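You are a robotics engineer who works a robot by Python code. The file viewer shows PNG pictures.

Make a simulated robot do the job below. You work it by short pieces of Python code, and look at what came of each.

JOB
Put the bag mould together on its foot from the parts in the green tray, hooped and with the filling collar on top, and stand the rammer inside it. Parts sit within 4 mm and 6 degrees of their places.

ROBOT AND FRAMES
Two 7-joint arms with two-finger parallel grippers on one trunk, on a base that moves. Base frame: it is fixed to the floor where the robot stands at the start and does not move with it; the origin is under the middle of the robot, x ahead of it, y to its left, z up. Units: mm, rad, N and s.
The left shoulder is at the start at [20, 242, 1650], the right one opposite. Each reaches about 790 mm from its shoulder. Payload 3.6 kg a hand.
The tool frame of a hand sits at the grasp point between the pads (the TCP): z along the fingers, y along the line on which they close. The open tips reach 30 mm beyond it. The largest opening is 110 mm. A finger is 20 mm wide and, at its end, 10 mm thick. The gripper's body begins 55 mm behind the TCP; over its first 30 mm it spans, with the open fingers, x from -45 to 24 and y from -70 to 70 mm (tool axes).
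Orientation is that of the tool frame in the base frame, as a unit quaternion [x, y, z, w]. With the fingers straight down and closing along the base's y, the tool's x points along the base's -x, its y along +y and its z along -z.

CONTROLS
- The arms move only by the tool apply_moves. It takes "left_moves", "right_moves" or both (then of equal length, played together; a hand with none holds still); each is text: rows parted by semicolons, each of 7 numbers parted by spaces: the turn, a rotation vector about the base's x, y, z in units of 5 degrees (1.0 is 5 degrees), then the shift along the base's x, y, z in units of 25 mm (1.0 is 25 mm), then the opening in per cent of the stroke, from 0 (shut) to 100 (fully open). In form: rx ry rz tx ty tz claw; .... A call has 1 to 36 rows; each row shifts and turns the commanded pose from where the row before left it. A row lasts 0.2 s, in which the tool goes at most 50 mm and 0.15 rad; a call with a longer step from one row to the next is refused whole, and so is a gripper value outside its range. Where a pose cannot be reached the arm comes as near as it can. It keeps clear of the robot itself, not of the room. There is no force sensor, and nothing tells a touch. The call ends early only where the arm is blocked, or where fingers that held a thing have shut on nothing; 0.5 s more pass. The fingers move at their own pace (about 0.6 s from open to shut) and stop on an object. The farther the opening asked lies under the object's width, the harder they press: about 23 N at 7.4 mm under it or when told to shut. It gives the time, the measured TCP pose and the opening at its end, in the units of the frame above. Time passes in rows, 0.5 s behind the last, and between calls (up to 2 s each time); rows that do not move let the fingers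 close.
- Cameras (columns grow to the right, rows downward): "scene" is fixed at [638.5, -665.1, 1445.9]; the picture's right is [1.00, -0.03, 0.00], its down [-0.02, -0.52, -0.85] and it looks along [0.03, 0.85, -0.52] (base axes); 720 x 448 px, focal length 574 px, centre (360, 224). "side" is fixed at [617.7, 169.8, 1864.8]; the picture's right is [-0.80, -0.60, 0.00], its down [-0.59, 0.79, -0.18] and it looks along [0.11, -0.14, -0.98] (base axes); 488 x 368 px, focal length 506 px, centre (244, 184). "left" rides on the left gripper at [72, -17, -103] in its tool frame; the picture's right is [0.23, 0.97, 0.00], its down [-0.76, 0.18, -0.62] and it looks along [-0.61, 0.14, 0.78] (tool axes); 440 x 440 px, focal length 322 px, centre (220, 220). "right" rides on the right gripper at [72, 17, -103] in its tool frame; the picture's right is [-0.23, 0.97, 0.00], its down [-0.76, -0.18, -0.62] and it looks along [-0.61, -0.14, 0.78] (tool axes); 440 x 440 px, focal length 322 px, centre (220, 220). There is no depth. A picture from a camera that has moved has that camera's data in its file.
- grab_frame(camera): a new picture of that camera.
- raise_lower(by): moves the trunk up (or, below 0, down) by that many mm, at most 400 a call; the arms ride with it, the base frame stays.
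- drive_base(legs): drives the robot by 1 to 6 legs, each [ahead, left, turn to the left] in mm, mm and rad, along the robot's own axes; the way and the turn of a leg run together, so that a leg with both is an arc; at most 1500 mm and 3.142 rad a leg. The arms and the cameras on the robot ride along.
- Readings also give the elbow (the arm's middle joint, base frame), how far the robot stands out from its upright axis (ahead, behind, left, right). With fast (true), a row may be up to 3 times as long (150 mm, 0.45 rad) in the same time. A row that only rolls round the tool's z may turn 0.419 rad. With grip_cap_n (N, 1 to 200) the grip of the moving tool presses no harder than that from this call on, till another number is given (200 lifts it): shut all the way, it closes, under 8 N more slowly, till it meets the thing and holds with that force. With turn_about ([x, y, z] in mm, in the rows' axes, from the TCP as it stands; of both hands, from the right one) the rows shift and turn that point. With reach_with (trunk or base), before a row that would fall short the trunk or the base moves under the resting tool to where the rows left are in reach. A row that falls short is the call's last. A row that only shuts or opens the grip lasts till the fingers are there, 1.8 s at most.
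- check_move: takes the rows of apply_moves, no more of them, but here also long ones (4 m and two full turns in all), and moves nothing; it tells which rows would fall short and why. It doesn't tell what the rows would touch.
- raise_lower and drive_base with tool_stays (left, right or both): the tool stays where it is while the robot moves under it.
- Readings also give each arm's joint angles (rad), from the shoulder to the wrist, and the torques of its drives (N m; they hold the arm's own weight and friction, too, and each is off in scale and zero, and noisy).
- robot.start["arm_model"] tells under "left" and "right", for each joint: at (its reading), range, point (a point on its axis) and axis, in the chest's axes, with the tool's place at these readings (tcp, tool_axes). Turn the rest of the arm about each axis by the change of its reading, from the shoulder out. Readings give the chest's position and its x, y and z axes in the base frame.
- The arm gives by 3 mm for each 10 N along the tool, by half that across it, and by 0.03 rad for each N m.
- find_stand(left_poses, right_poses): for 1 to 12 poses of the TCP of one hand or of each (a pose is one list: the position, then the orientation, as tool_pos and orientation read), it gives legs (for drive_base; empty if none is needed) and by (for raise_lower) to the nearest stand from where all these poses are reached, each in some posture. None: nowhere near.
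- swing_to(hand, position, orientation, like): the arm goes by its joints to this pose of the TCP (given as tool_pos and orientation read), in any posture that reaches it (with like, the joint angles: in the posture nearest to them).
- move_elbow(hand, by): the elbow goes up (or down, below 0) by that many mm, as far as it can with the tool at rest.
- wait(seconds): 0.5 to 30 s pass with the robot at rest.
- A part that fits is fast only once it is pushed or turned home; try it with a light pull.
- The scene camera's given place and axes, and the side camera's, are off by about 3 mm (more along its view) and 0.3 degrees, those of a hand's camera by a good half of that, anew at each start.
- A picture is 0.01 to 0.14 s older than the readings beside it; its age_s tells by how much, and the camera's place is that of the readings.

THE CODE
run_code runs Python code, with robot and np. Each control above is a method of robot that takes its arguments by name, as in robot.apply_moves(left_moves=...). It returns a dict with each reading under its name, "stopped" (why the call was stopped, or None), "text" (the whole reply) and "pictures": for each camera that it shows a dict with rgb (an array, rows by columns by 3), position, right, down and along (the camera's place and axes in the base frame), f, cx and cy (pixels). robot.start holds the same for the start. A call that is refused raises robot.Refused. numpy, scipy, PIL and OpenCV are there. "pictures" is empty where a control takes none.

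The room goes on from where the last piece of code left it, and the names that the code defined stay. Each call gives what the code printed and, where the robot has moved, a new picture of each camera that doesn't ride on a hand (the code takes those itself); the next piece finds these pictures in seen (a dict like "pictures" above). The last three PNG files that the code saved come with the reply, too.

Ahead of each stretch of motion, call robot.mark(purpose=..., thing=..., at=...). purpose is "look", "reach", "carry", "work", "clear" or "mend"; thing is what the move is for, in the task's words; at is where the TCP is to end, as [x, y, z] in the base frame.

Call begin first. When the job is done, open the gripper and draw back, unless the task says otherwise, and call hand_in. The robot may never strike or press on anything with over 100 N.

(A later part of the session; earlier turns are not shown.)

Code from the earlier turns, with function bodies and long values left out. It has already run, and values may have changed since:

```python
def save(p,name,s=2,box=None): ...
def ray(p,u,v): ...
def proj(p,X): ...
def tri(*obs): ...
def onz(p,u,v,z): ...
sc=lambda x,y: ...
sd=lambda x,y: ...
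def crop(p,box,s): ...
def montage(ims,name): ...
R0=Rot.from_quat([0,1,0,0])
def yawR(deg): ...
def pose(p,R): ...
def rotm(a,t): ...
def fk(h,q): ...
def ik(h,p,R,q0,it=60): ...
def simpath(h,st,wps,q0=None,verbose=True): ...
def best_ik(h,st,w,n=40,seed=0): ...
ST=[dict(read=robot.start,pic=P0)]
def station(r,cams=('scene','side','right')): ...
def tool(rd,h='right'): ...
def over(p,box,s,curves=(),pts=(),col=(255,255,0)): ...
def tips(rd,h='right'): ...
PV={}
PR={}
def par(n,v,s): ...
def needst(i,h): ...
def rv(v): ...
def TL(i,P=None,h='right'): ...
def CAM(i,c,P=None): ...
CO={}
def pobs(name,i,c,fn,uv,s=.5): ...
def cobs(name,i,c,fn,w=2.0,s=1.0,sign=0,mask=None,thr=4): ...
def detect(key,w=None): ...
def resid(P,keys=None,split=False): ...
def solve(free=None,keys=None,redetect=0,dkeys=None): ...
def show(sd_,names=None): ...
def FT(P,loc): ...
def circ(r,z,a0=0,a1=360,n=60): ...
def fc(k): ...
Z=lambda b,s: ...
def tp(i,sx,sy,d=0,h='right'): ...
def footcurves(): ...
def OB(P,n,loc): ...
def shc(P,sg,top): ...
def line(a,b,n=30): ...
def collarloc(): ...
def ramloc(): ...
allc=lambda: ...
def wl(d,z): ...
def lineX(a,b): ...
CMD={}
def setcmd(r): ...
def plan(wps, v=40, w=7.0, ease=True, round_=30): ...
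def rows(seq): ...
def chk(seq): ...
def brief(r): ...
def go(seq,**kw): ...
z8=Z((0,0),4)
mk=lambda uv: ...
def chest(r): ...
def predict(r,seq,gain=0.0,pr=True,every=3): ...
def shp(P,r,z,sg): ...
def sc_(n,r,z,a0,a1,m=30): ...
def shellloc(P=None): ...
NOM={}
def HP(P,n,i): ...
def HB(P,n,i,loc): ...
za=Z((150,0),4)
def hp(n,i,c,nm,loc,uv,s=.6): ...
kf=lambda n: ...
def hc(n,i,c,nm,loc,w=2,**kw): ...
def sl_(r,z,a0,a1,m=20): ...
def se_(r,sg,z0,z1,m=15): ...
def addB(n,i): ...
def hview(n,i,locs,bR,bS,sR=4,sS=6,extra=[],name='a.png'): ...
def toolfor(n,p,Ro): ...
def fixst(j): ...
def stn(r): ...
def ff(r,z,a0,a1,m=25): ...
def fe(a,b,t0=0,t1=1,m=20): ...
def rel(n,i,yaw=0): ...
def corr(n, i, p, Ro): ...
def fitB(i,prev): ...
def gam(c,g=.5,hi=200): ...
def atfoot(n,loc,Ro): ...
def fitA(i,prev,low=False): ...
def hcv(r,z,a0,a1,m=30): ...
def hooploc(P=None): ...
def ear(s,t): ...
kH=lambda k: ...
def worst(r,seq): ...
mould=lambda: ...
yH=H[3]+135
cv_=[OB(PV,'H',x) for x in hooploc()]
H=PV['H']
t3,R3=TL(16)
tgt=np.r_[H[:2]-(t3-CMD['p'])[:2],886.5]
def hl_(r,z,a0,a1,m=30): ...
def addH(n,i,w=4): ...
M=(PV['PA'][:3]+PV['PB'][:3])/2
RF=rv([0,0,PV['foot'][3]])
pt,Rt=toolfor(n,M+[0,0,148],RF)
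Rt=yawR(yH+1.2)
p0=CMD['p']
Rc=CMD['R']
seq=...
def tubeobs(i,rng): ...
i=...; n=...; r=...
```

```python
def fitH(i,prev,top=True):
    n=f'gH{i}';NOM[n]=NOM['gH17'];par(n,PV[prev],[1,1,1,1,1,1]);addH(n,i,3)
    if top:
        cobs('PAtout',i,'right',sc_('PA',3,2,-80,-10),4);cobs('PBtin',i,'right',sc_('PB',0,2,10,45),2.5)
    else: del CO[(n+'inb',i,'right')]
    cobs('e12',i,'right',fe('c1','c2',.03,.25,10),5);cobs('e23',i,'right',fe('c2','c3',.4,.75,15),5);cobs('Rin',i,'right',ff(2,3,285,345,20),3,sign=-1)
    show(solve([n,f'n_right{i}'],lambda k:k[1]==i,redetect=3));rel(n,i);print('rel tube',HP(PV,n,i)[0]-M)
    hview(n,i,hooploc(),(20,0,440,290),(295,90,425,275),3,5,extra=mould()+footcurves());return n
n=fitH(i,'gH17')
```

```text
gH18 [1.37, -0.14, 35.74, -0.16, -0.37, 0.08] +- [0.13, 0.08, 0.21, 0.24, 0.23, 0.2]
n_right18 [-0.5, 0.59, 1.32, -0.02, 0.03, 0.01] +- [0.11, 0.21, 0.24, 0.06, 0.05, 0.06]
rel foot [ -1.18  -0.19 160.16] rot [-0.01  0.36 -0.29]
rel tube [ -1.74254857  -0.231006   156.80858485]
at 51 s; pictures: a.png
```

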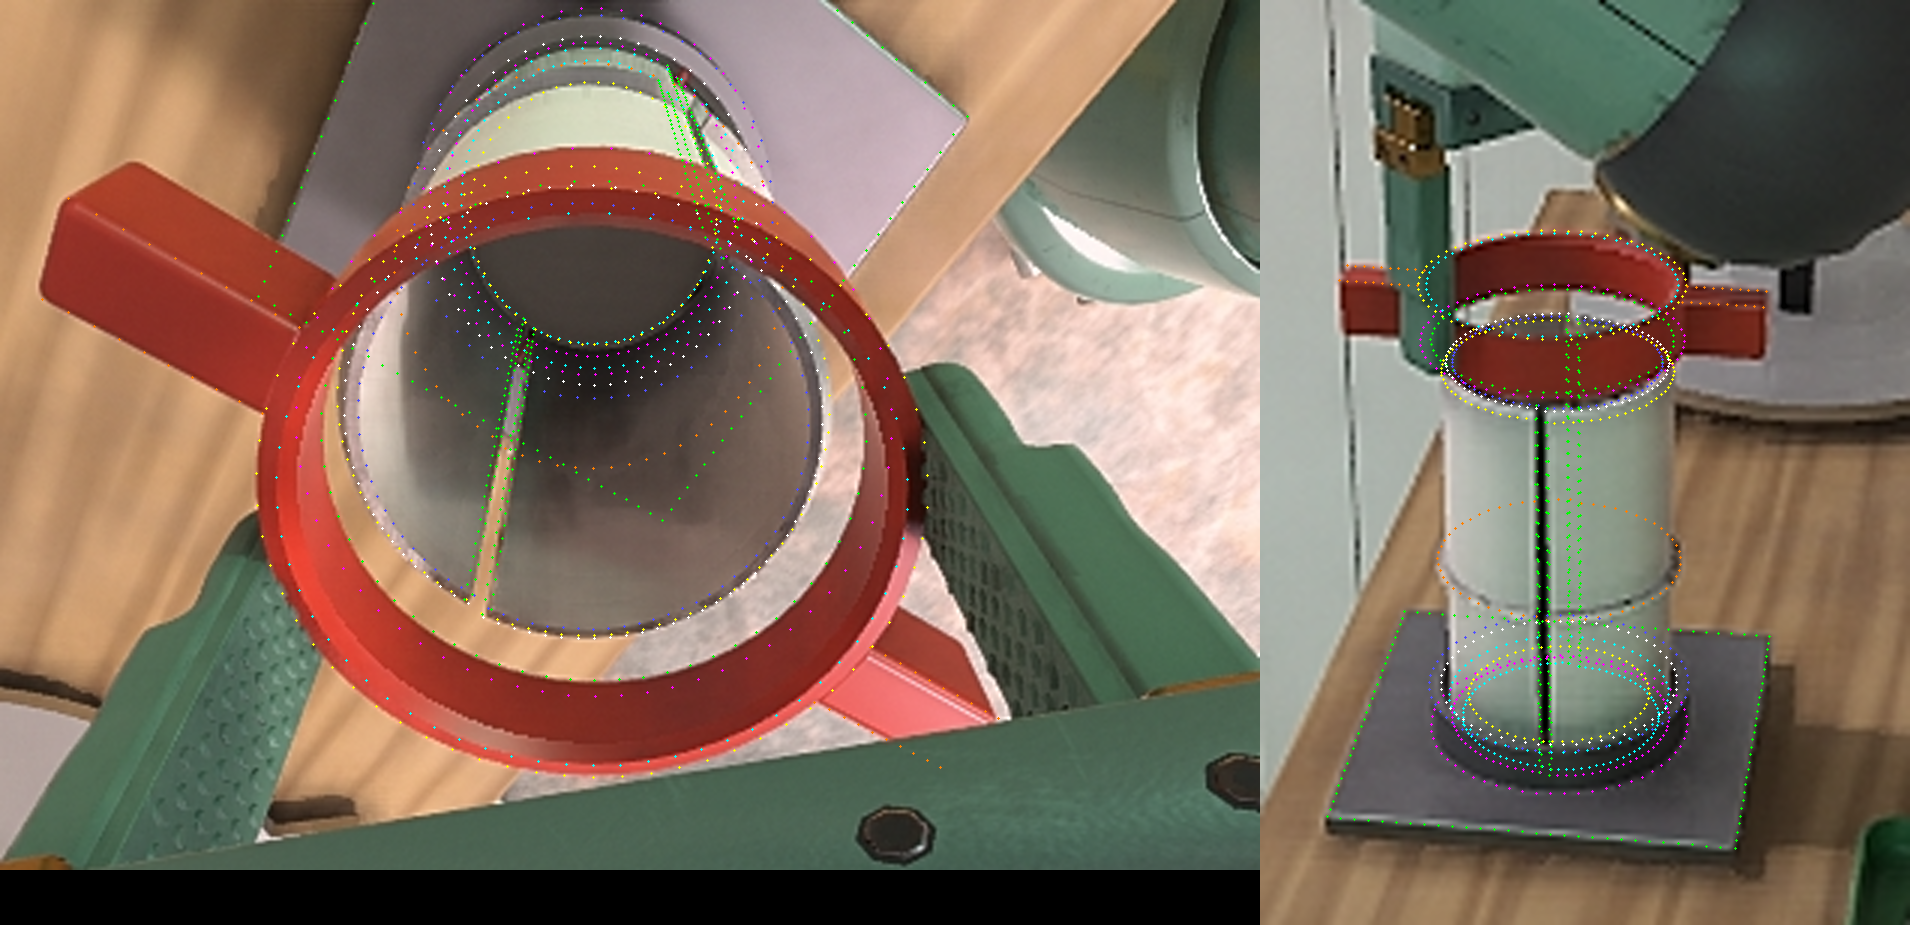

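```python
p=CMD['p']+[1.6,-.2,0];Rt=CMD['R']
r=go([(p+[0,0,-z],Rt,70) for z in(3,8,14,21,30,38)]);i=stn(r)
n=fitH(i,n,False)
```

```text
stopped None tcp [ 665.4  259.7 1016.8] cmd [ 666.8  258.7 1017.1] rot err [-0.1   0.05 -0.19] open 91.7 
 q [0.449, 0.829, -0.696, 1.88, 1.571, -2.023, 0.257] tau [9.66, 6.03, 5.08, 4.6, 0.01, 0.01, 0.05] elbow [697.8, -28.7, 1199.2] chest [229.9, 76.8, 1400.1]
  ! right joints allow a turn about the tool's z of: [2.618, -3.142]
gH19 [1.68, -0.1, 35.88, -0.21, 0.4, 0.24] +- [0.13, 0.11, 0.23, 0.35, 0.28, 0.23]
n_right19 [-0.12, -0.87, -0.1, -0.03, 0.01, 0.01] +- [0.21, 0.2, 0.49, 0.06, 0.06, 0.06]
rel foot [  0.43  -0.21 122.51] rot [-0.62 -0.   -0.48]
rel tube [ -0.13219546  -0.25801223 119.15632579]
at 53 s; pictures: scene, side, a.png
```

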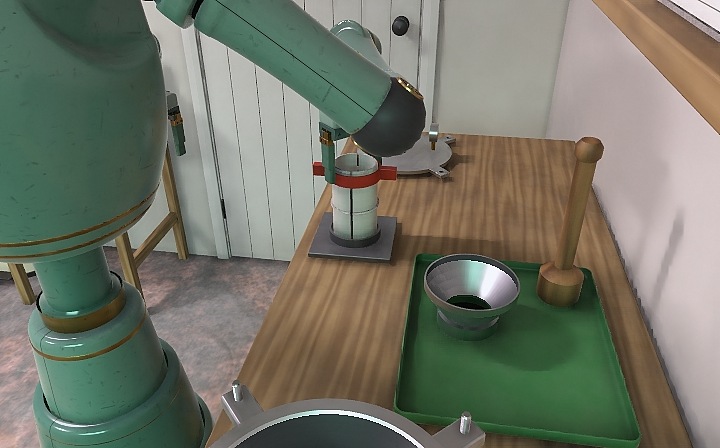

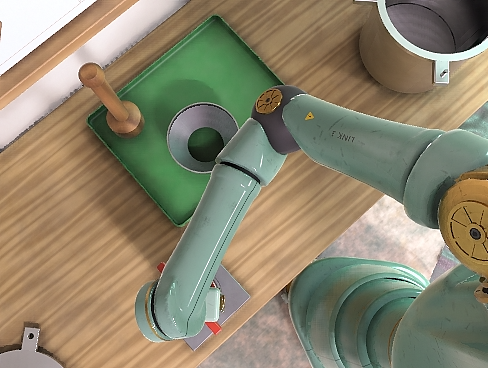

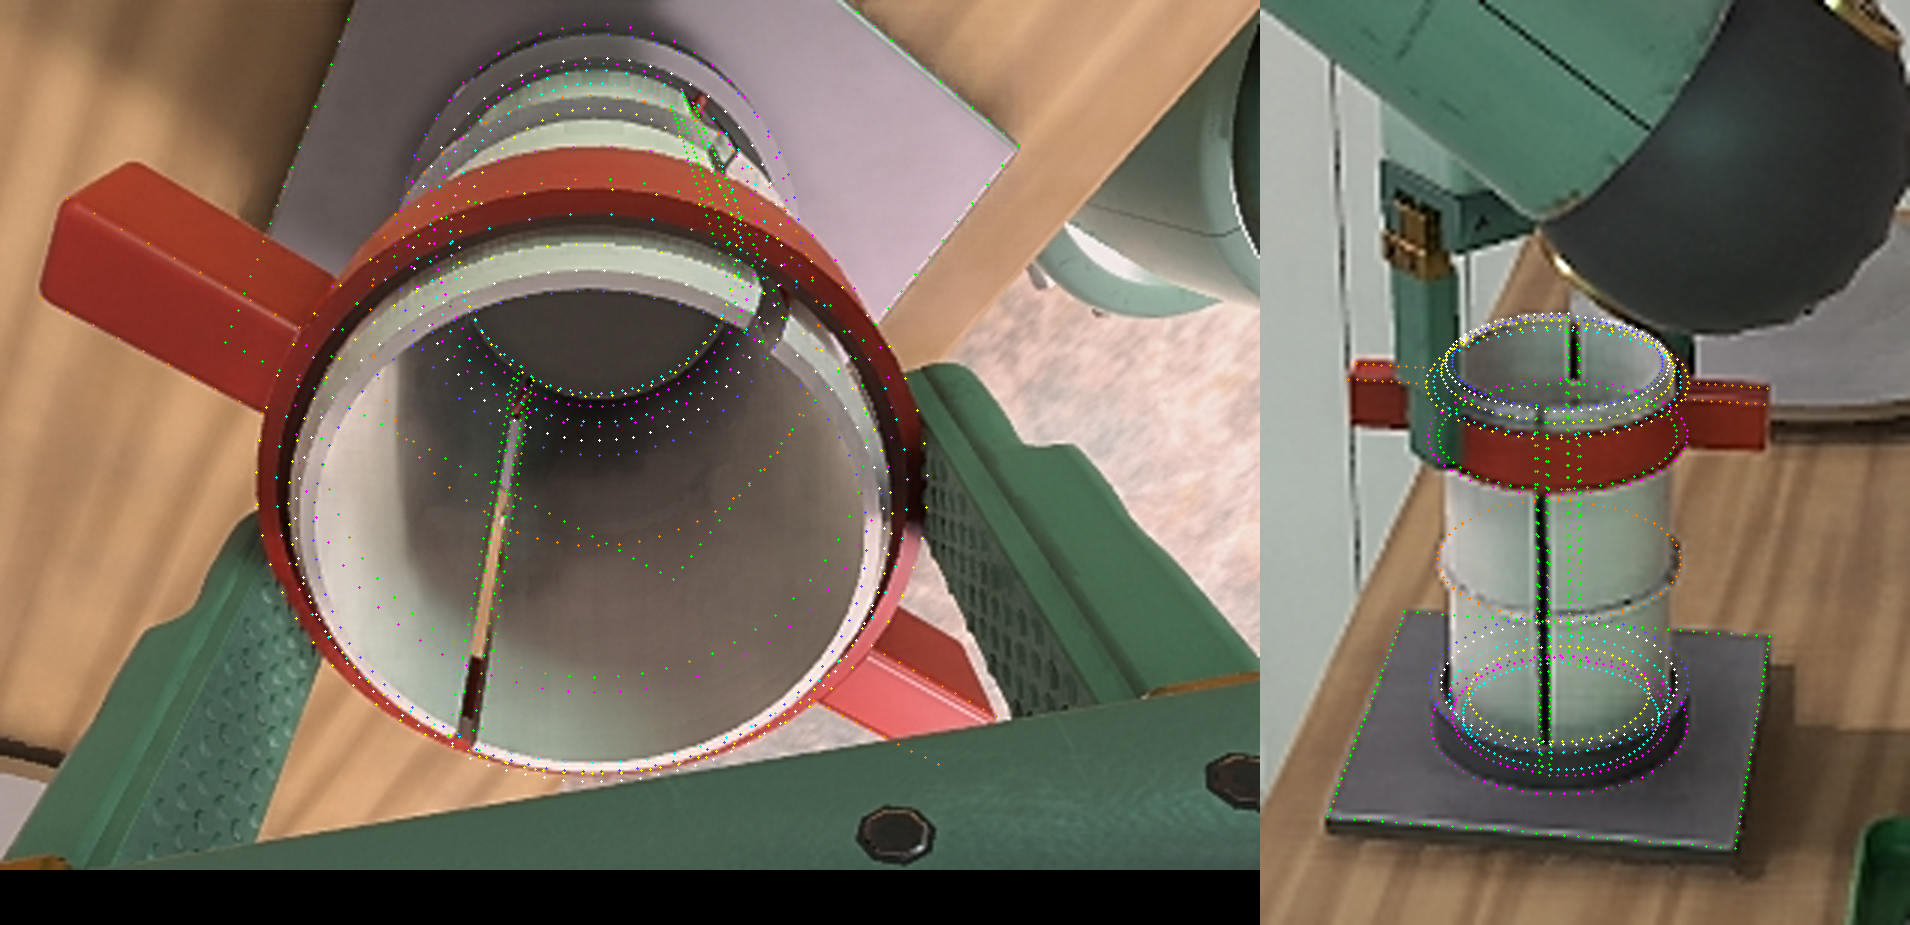

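```python
p=CMD['p']
r=go([(p+[0,0,-z],Rt,70) for z in(5,15,27,38,45,49,51)]);i=stn(r)
NOM['gH20']=NOM['gH17'];par('gH20',PV['gH18'],1);n='gH20';rel(n,i)
hview(n,i,hooploc(),(20,0,440,290),(295,90,425,275),3,5)
montage([crop(ST[i]['pic']['scene'],(300,160,410,260),12)],'b.png')
```

```text
stopped None tcp [665.4 257.8 968.6] cmd [666.8 258.7 966.1] rot err [-0.   -0.   -0.19] open 91.7 
 q [0.367, 0.759, -0.681, 1.763, 1.401, -1.89, 0.115] tau [8.18, 5.87, 3.97, 4.4, 0.05, -0.03, -0.01] elbow [675.6, -28.7, 1183.0] chest [229.8, 76.7, 1400.4]
  ! right joints allow a turn about the tool's z of: [3.491, -3.142]
rel foot [ 0.62 -1.16 74.13] rot [ 0.11  0.4  -0.28]
at 54 s; pictures: scene, side, a.png, b.png
```

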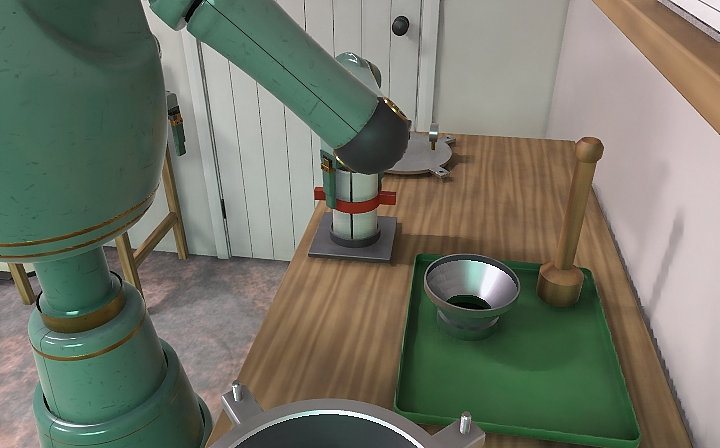

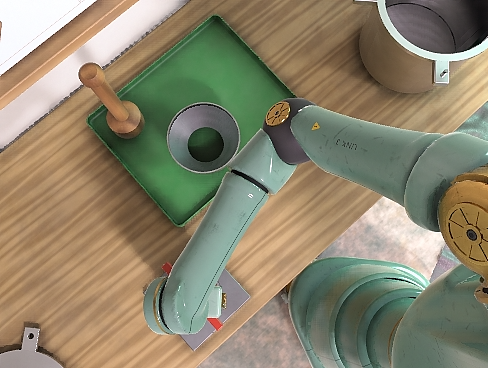

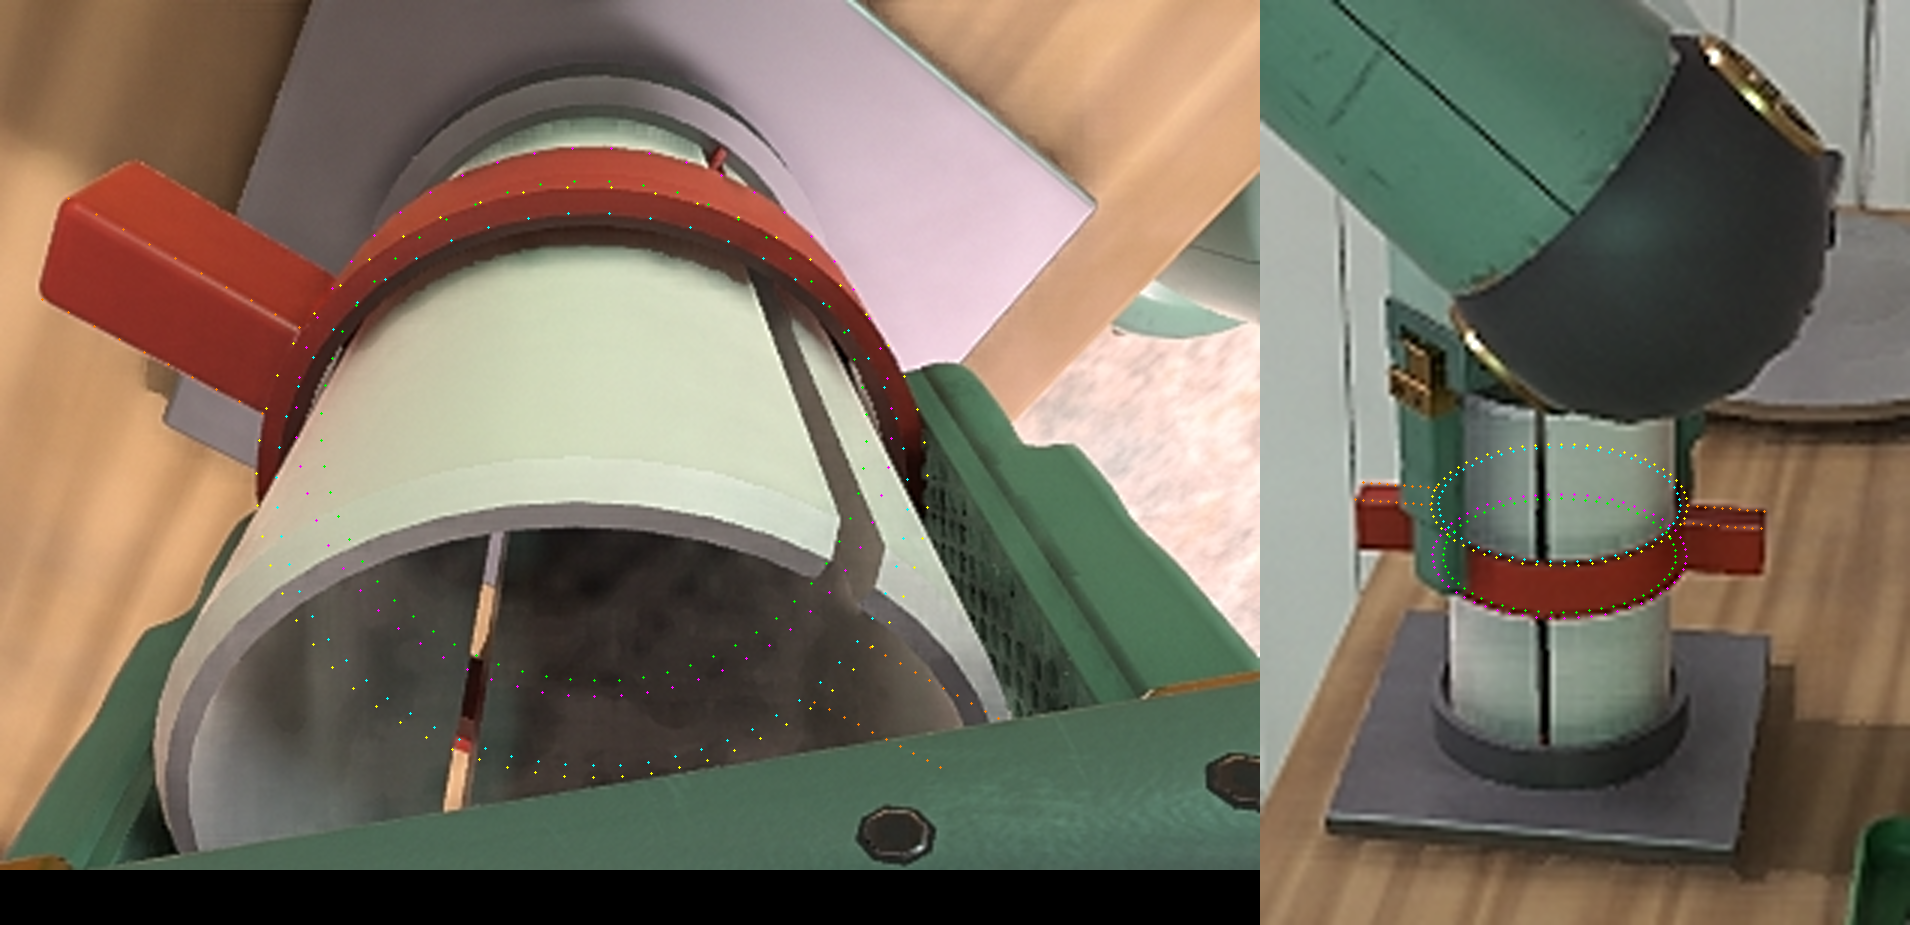

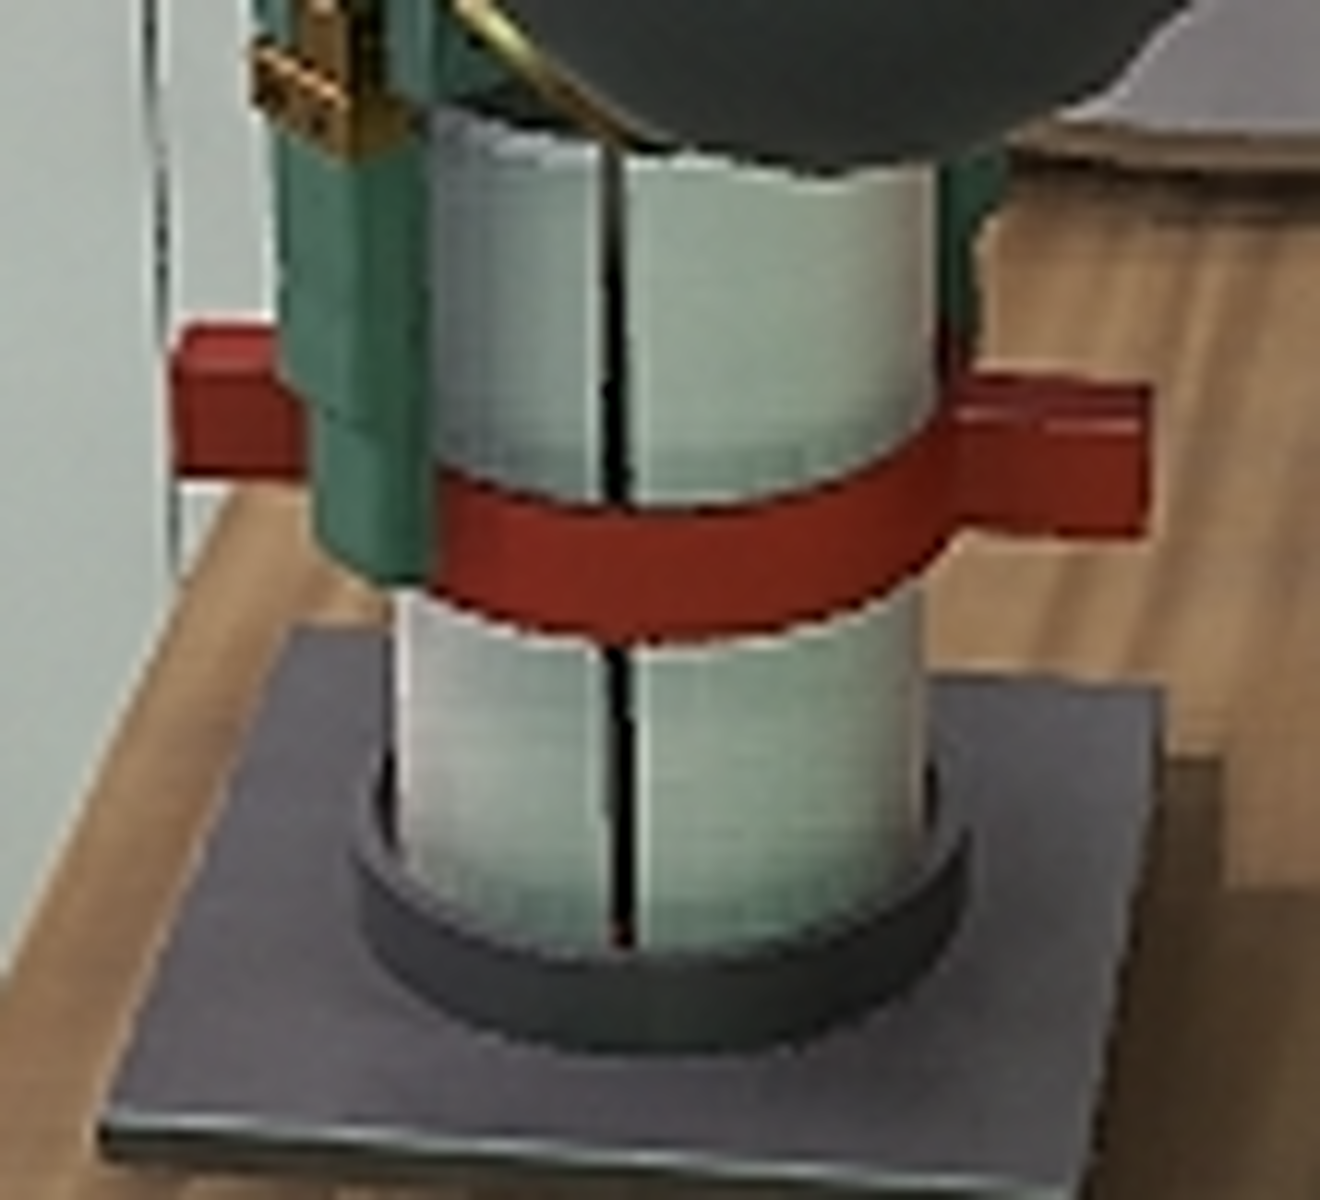

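```python
p=CMD['p'];Rt=CMD['R']
robot.mark(purpose="work",thing="hoop",at=[666,258,968])
r=go([(p+[0,0,-2],Rt,70)]);i=stn(r);rel('gH20',i)
if HP(PV,'gH20',i)[0][2]>HP(PV,'gH20',20)[0][2]-1.2:
    p=p+[0,0,1.5]
    robot.mark(purpose="clear",thing="hoop",at=(p+[0,0,92]).tolist())
    r=go([(p,Rt,70),(p,Rt,100)]+[(p+[0,0,z],Rt,100) for z in(10,35,62,83,92)]);i=stn(r)
    par('PH',np.r_[M[:2],933.3,PV['foot'][3]],5)
    cv_=mould()+[OB(PV,'PH',x) for x in hooploc()]
    montage([over(CAM(i,'right'),(80,0,360,280),4,cv_),over(CAM(i,'scene'),(295,110,425,275),6,cv_)],'b.png')
    C=PV['C'];aC=175;gp=C[:2]+68.3*np.array([np.cos(np.radians(aC)),np.sin(np.radians(aC))])
    seq=plan([([712,145,1060],yawR(105),60),([gp[0],gp[1]+12,1000],yawR(aC-90),25),([gp[0],gp[1]-1,975],yawR(aC-90),22)],v=35,round_=25)
    robot.mark(purpose="reach",thing="filling collar",at=[gp[0],gp[1],950])
    worst(r,seq)
    if chk(seq):
        r=go(seq);i=stn(r);print(i)
        cv_=[OB(PV,'C',x) for x in collarloc()]
        montage([over(CAM(i,'right'),(0,0,300,290),4,cv_),over(CAM(i,'scene'),(395,200,535,350),5,cv_,pts=tips(ST[i]['read']))],'a.png')
```

```text
stopped None tcp [665.5 257.5 968.5] cmd [666.8 258.7 964.1] rot err [ 0.3  -0.16 -0.19] open 91.7 
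 q [0.365, 0.759, -0.679, 1.761, 1.4, -1.885, 0.11] tau [7.8, 4.37, 3.19, 3.12, -0.05, 0.12, 0.03] elbow [675.6, -28.7, 1183.0] chest [229.2, 76.2, 1400.4]
  ! right joints allow a turn about the tool's z of: [2.967, -3.142]
rel foot [ 0.91 -1.52 73.95] rot [ 0.19  0.3  -0.36]
stopped None tcp [ 666.7  258.2 1059.9] cmd [ 666.8  258.7 1059.6] rot err [-0.05 -0.1  -0.34] open 109.5 
 q [0.522, 0.878, -0.691, 1.958, 1.728, -2.143, 0.375] tau [10.21, 5.47, 4.82, 3.53, 0.11, -0.08, 0.03] elbow [710.0, -25.8, 1223.9] chest [229.8, 76.6, 1400.0]
  ! right joints allow a turn about the tool's z of: [2.618, -3.491]
worst shelf room [118, 113, 108, 106, 106, 107, 108, 109, 109, 108, 107]
11 rows: every row is in reach
stopped None tcp [764.4  16.7 975.7] cmd [764.2  16.6 975. ] rot err [-0.25 -0.23 -0.19] open 25.3 
 q [-0.314, 1.656, -0.616, 1.923, 1.424, -0.77, 0.298] tau [4.22, 11.7, 3.4, 1.26, -0.06, -0.1, 0.04] elbow [737.9, -150.2, 1398.6] chest [229.9, 76.4, 1400.1]
  ! right joints allow a turn about the tool's z of: [2.618, -3.316]
23
at 59 s; pictures: scene, side, b.png, a.png
```

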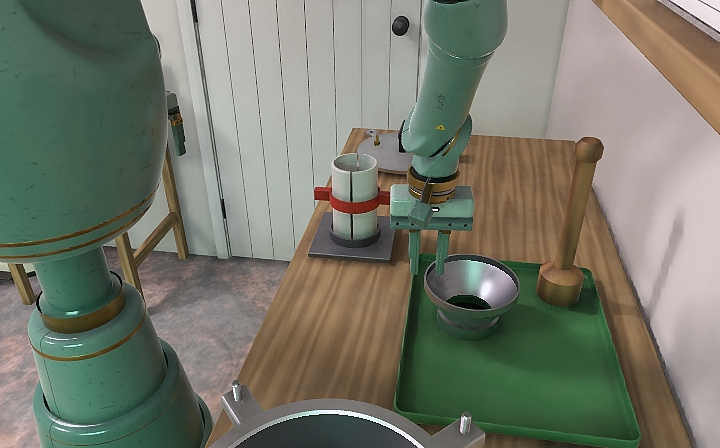

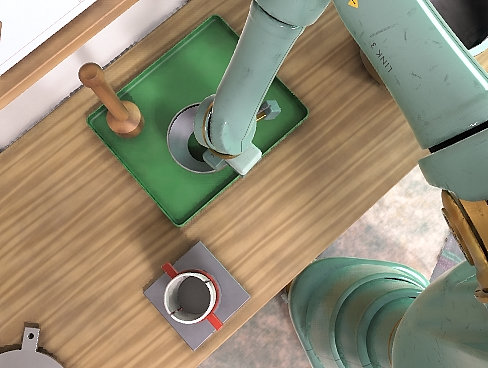

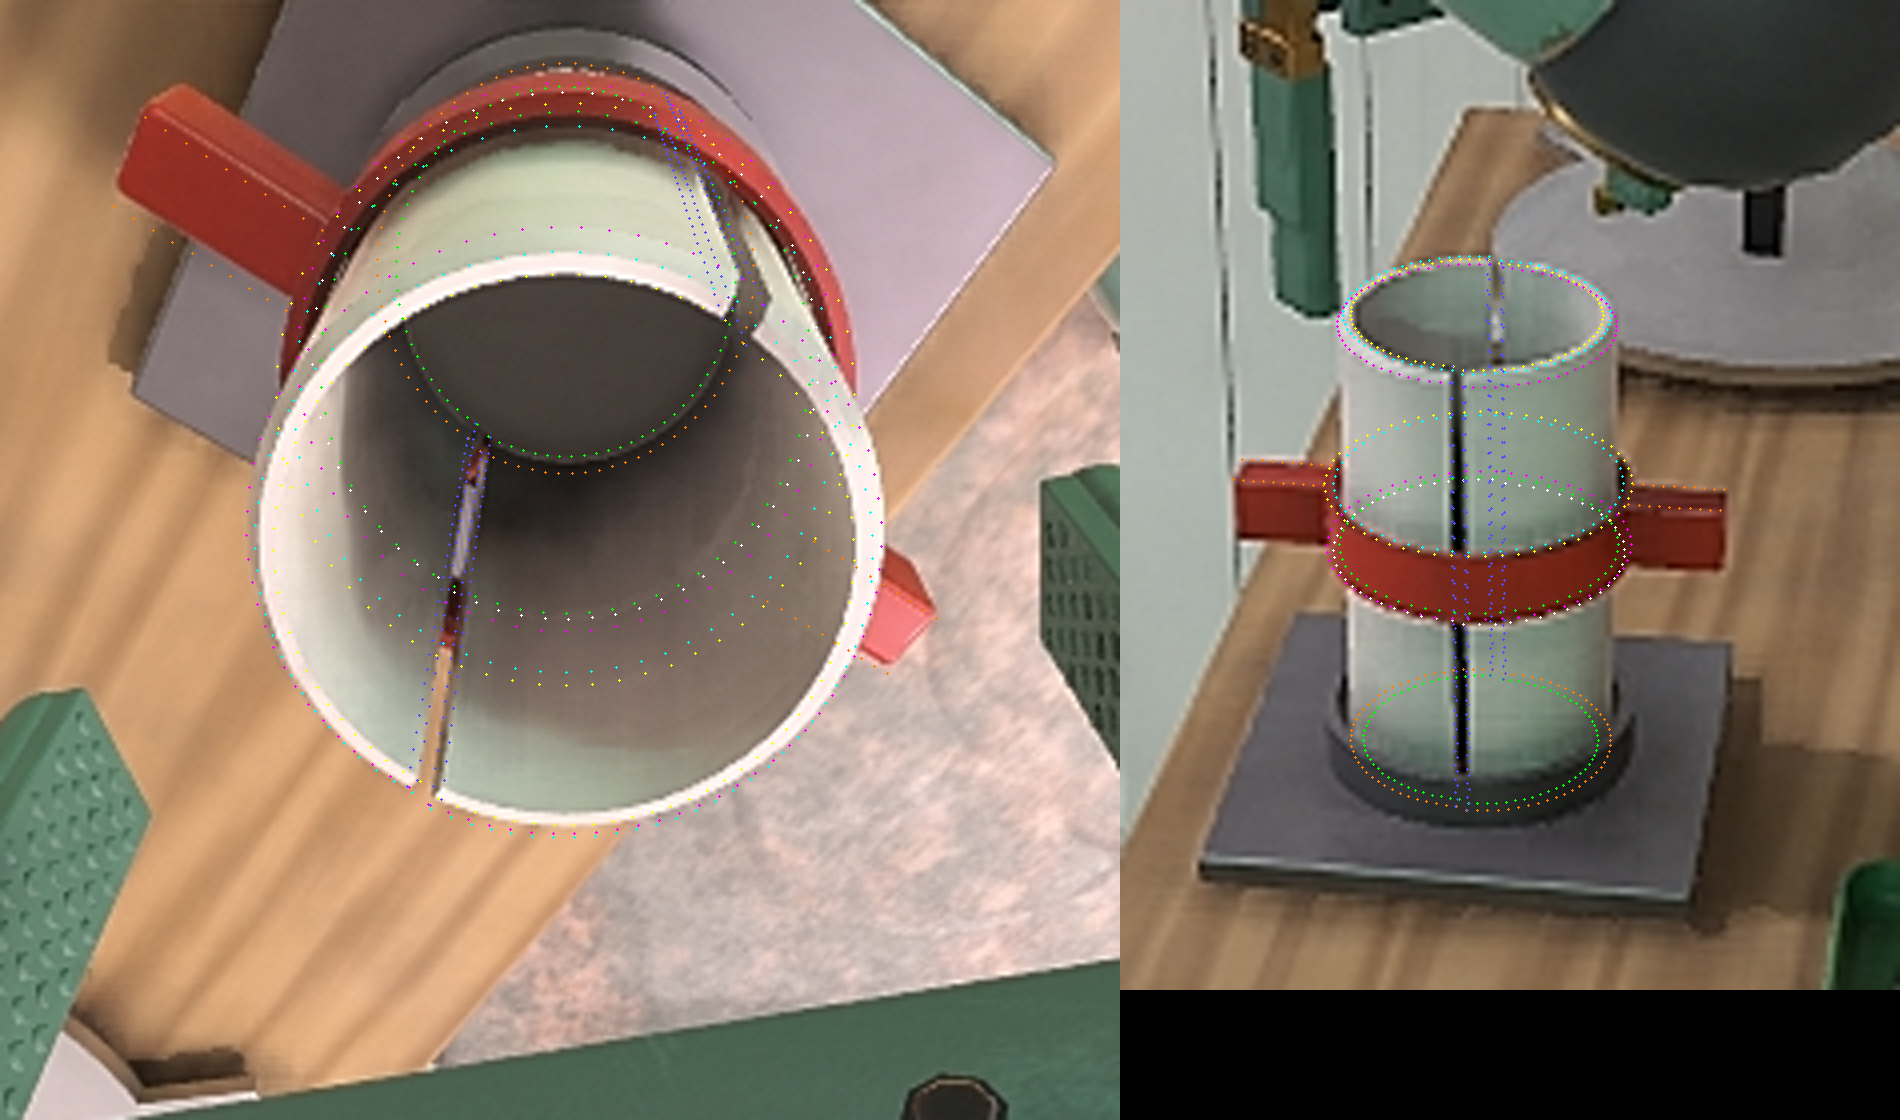

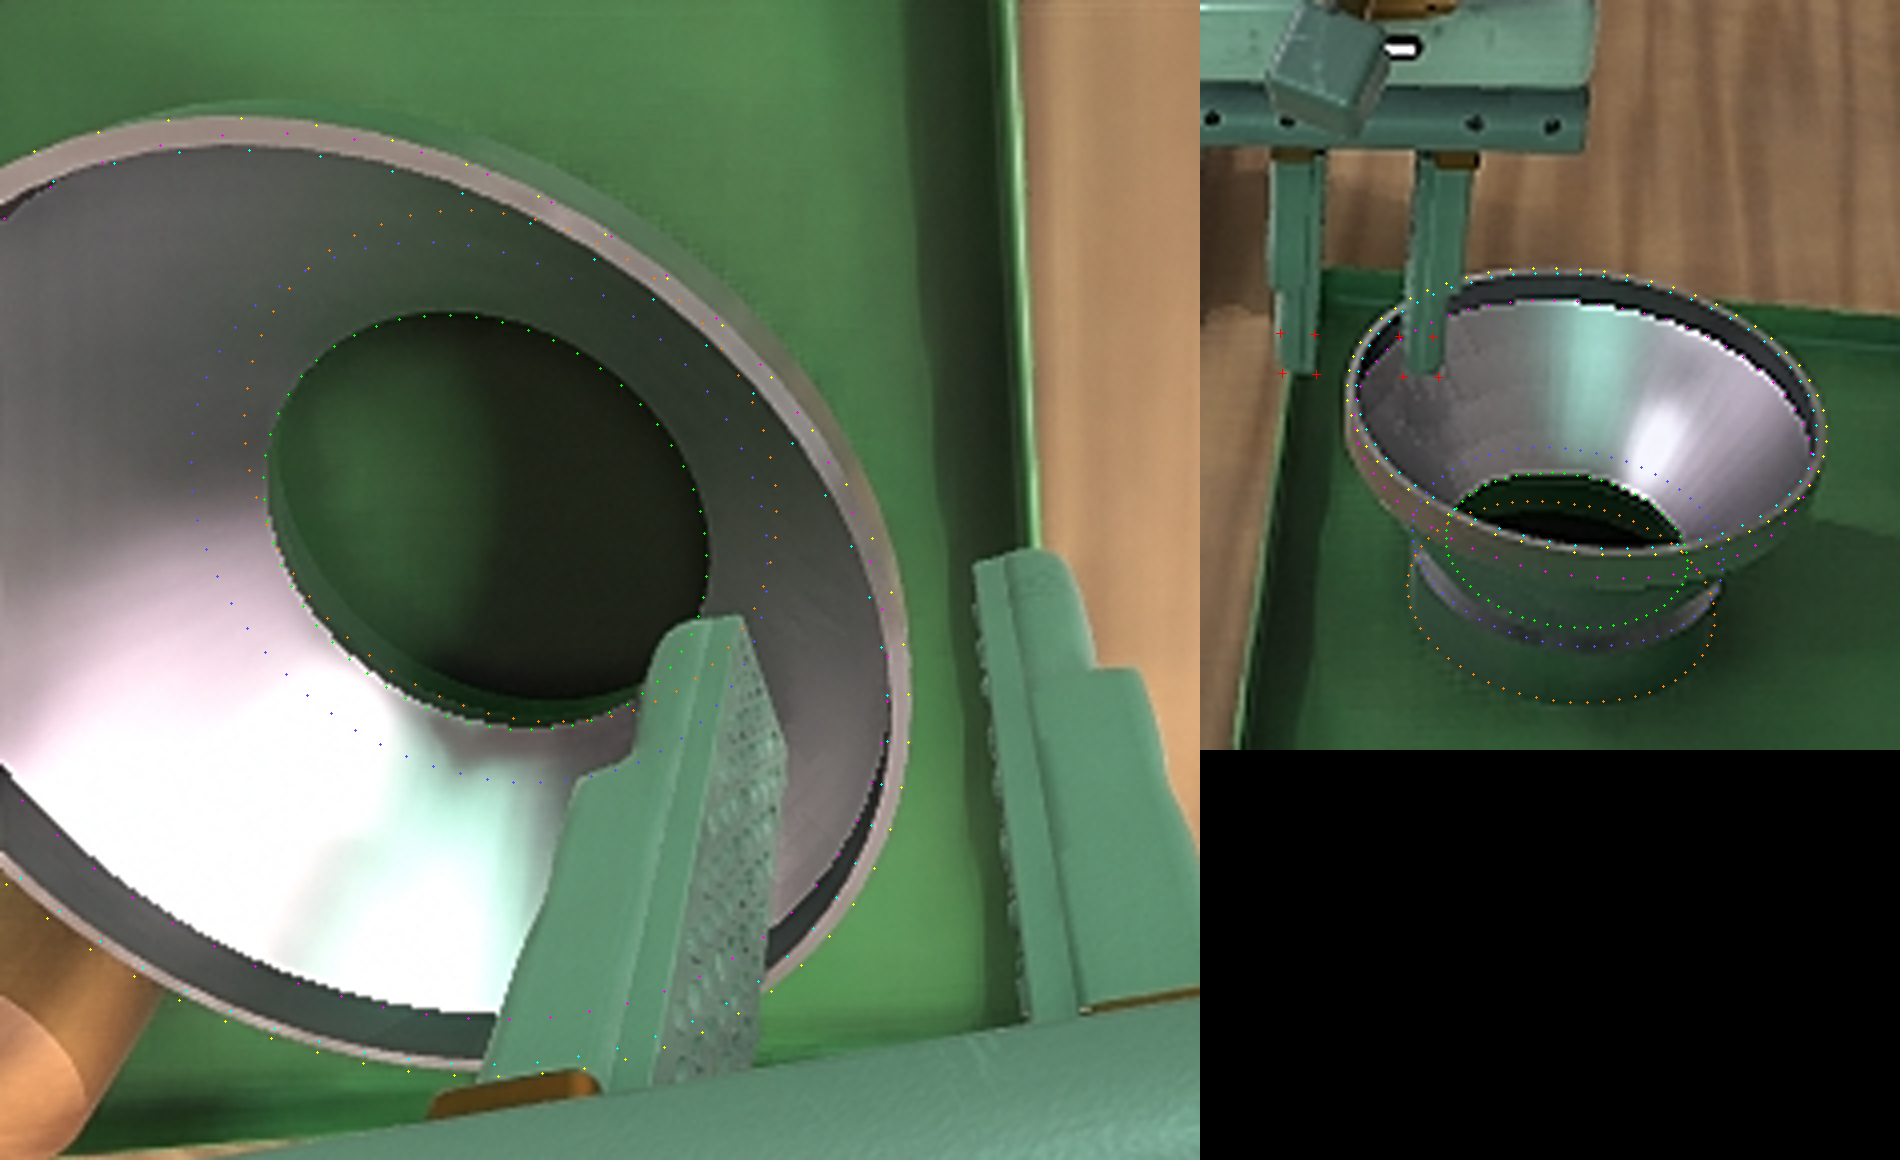

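```python
old=PV['cd'].copy();par('cd',np.r_[old,47,22.5,43.5],5) # +Rsleeve,hsleeve,Rin bottom
PR['C'][0][2]=854;PR['C'][1][2]=1
def cl_(r,z,a0,a1,m=30): return lambda P:circ(P['cd'][r],P['cd'][z] if z else 0,a0,a1,m)
def cc(*a): return lambda P:OB(P,'C',cl_(*a)(P))
def collarloc(): d=PV['cd'];return [circ(d[0],d[2]),circ(d[1],d[2]),circ(d[1],d[3]),circ(d[4],d[5]),circ(d[6],0),circ(d[6],d[7]),circ(d[8],0)]
i=23
cobs('Cout',i,'right',cc(0,2,185,295),3,sign=1);cobs('Cin',i,'right',cc(1,2,130,295,40),3,sign=-1);cobs('Cin2',i,'right',cc(1,2,25,85),3,sign=-1)
cobs('Clip',i,'right',cc(1,3,25,85),3,sign=1);cobs('Cthr',i,'right',cc(4,5,170,480,50),3,sign=-1);cobs('Cbin',i,'right',cc(8,0,60,115,15),5)
cobs('Csl',20,'scene',cc(6,7,200,330),2);cobs('Cslb',20,'scene',cc(6,0,190,330),2,thr=2);cobs('Cout',20,'scene',cc(0,2,-10,170,40),1.5,sign=1);cobs('Cin',20,'scene',cc(1,2,200,330,30),1.5,sign=-1)
cobs('Cslb',9,'right',cc(6,0,235,310),2.5,thr=2)
show(solve(['C','cd','n_right23'],lambda k:k[0].startswith('C'),redetect=3))
C=PV['C'];cd=PV['cd'];t3,R3=TL(23);print(t3,CMD['p'])
rg_=(np.sqrt(cd[1]**2-100)+cd[0])/2
gp=C[:2]+rg_*np.array([np.cos(np.radians(aC)),np.sin(np.radians(aC))])
tgt=np.r_[gp,C[2]+cd[3]+30-.2]-(t3-CMD['p'])-[0,.5,0];print(tgt,'lip',C[2]+cd[3],C[2]+cd[2])
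Rt=CMD['R']
seq=[(tgt+[0,0,17],Rt,20),(tgt+[0,0,7],Rt,17),(tgt+[0,0,1.5],Rt,15),(tgt,Rt,13),(tgt,Rt,0)]
if chk(seq) and np.linalg.norm(tgt[:2]-CMD['p'][:2])<5:
    r=go(seq);i=stn(r)
    n='gC24';t,R=TL(i);NOM[n]=R.T@rv([0,0,0]);par(n,np.r_[R.T@(C[:3]-t),0,0,0],[10,10,10,8,8,.01])
    hview(n,i,collarloc(),(0,0,300,290),(395,200,535,350),4,5)
```

```text
C [832.26, 11.69, 853.66, -0.0] +- [0.11, 0.1, 0.63, 0.01]
cd [69.9, 67.2, 77.34, 66.42, 36.56, 21.27, 47.08, 20.88, 48.14] +- [0.09, 0.08, 0.64, 0.66, 0.09, 0.66, 0.37, 0.54, 0.75]
n_right23 [0.41, 0.13, 0.86, 0.01, -0.02, 0.0] +- [0.16, 0.18, 0.27, 0.06, 0.06, 0.06]
[764.97036275  16.46735137 977.65622552] [764.21705721  16.62766617 975.        ]
[763.58915289  17.29404527 947.22198859] lip 920.078214114795 930.9986159741201
5 rows: every row is in reach
stopped None tcp [763.5  18.3 949.6] cmd [763.6  17.3 947.2] rot err [-0.41 -0.06 -0.11] open 2.5 
 q [-0.302, 1.529, -0.593, 1.852, 1.382, -0.841, 0.281] tau [4.17, 10.83, 3.4, 1.67, 0.14, -0.1, 0.06] elbow [730.3, -158.8, 1362.8] chest [229.8, 76.6, 1400.1]
  ! right joints allow a turn about the tool's z of: [2.618, -3.142]
at 61 s; pictures: scene, side, a.png
```

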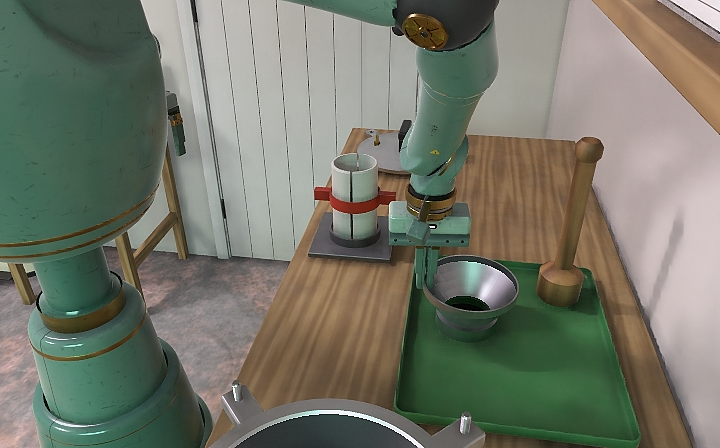

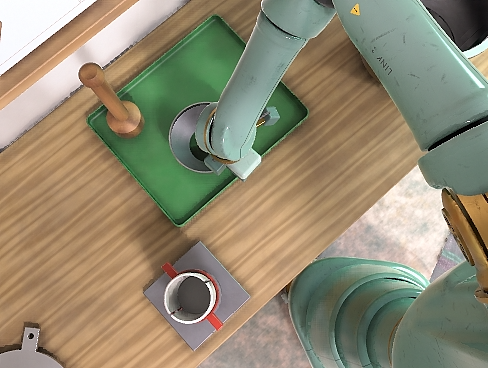

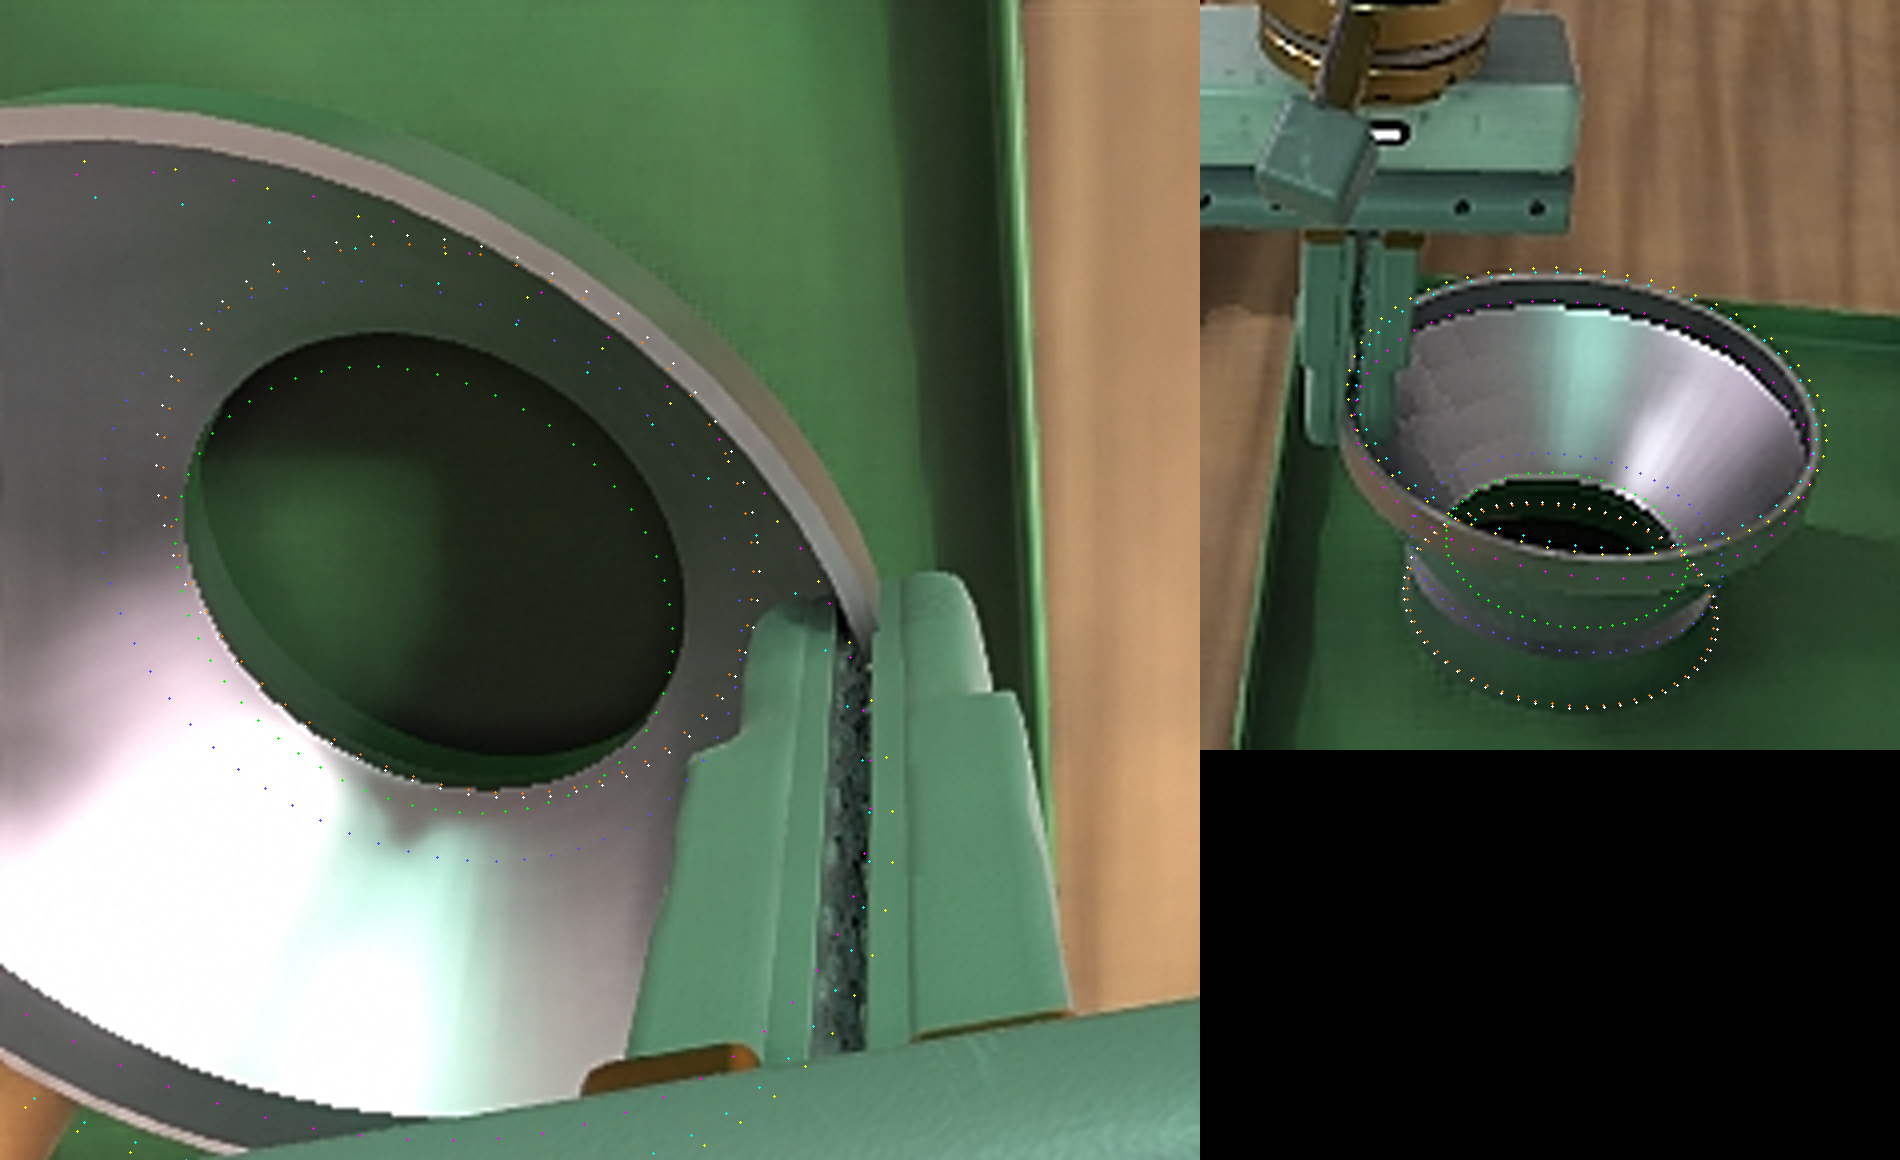

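```python
t,R=TL(24);par(n,np.r_[R.T@(C[:3]+[-1.5,-4,0]-t),0,0,0],[10,10,10,8,8,.01])
def addC(n,i,w=4,scene=True):
    hc(n,i,'right','out',cl_(0,2,200,270),w,sign=1);hc(n,i,'right','in',cl_(1,2,195,270),w,sign=-1);hc(n,i,'right','lip',cl_(1,3,45,85),w,sign=1);hc(n,i,'right','thr',cl_(4,5,0,360,50),w)
    if scene: hc(n,i,'scene','out',cl_(0,2,-10,130,40),min(w,2.5));hc(n,i,'scene','lip',cl_(1,3,20,120),min(w,2.5),sign=1);hc(n,i,'scene','thr',cl_(4,5,30,140,20),min(w,2.5))
addC(n,24,5);show(solve([n],kf(n),redetect=4));print(HP(PV,n,24))
p=CMD['p'];Rt=CMD['R']
robot.mark(purpose="carry",thing="filling collar",at=[599,267,1090])
r=go([(p+[0,0,z],Rt,0) for z in(4,12,22,28)]);i=stn(r)
n='gC25';NOM[n]=NOM['gC24'];par(n,PV['gC24'],[10,10,10,8,8,.01])
hview(n,i,collarloc(),(0,0,300,290),(395,200,535,350),4,5)
```

```text
gC24 [2.94, -66.53, 96.96, -0.1, 0.01, 0.0] +- [0.22, 0.23, 0.3, 0.13, 0.16, 0.01]
(array([828.91521153,   8.57040893, 852.44176735]), array([[ 9.99889672e-01, -1.08666266e-05,  1.87979890e-03],
       [-2.32252750e-05,  9.99994499e-01, -8.10500504e-05],
       [-1.62805953e-03, -3.40078022e-06,  9.99938271e-01]]))
stopped None tcp [762.4  18.5 977.4] cmd [763.6  17.3 975.2] rot err [-0.24  0.09 -0.19] open 2.5 
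 q [-0.314, 1.653, -0.613, 1.929, 1.424, -0.777, 0.304] tau [5.08, 11.64, 3.62, 0.79, -0.09, -0.04, 0.05] elbow [738.7, -147.4, 1399.2] chest [230.1, 76.5, 1400.1]
  ! right joints allow a turn about the tool's z of: [2.618, -3.316]
at 62 s; pictures: scene, side, a.png
```

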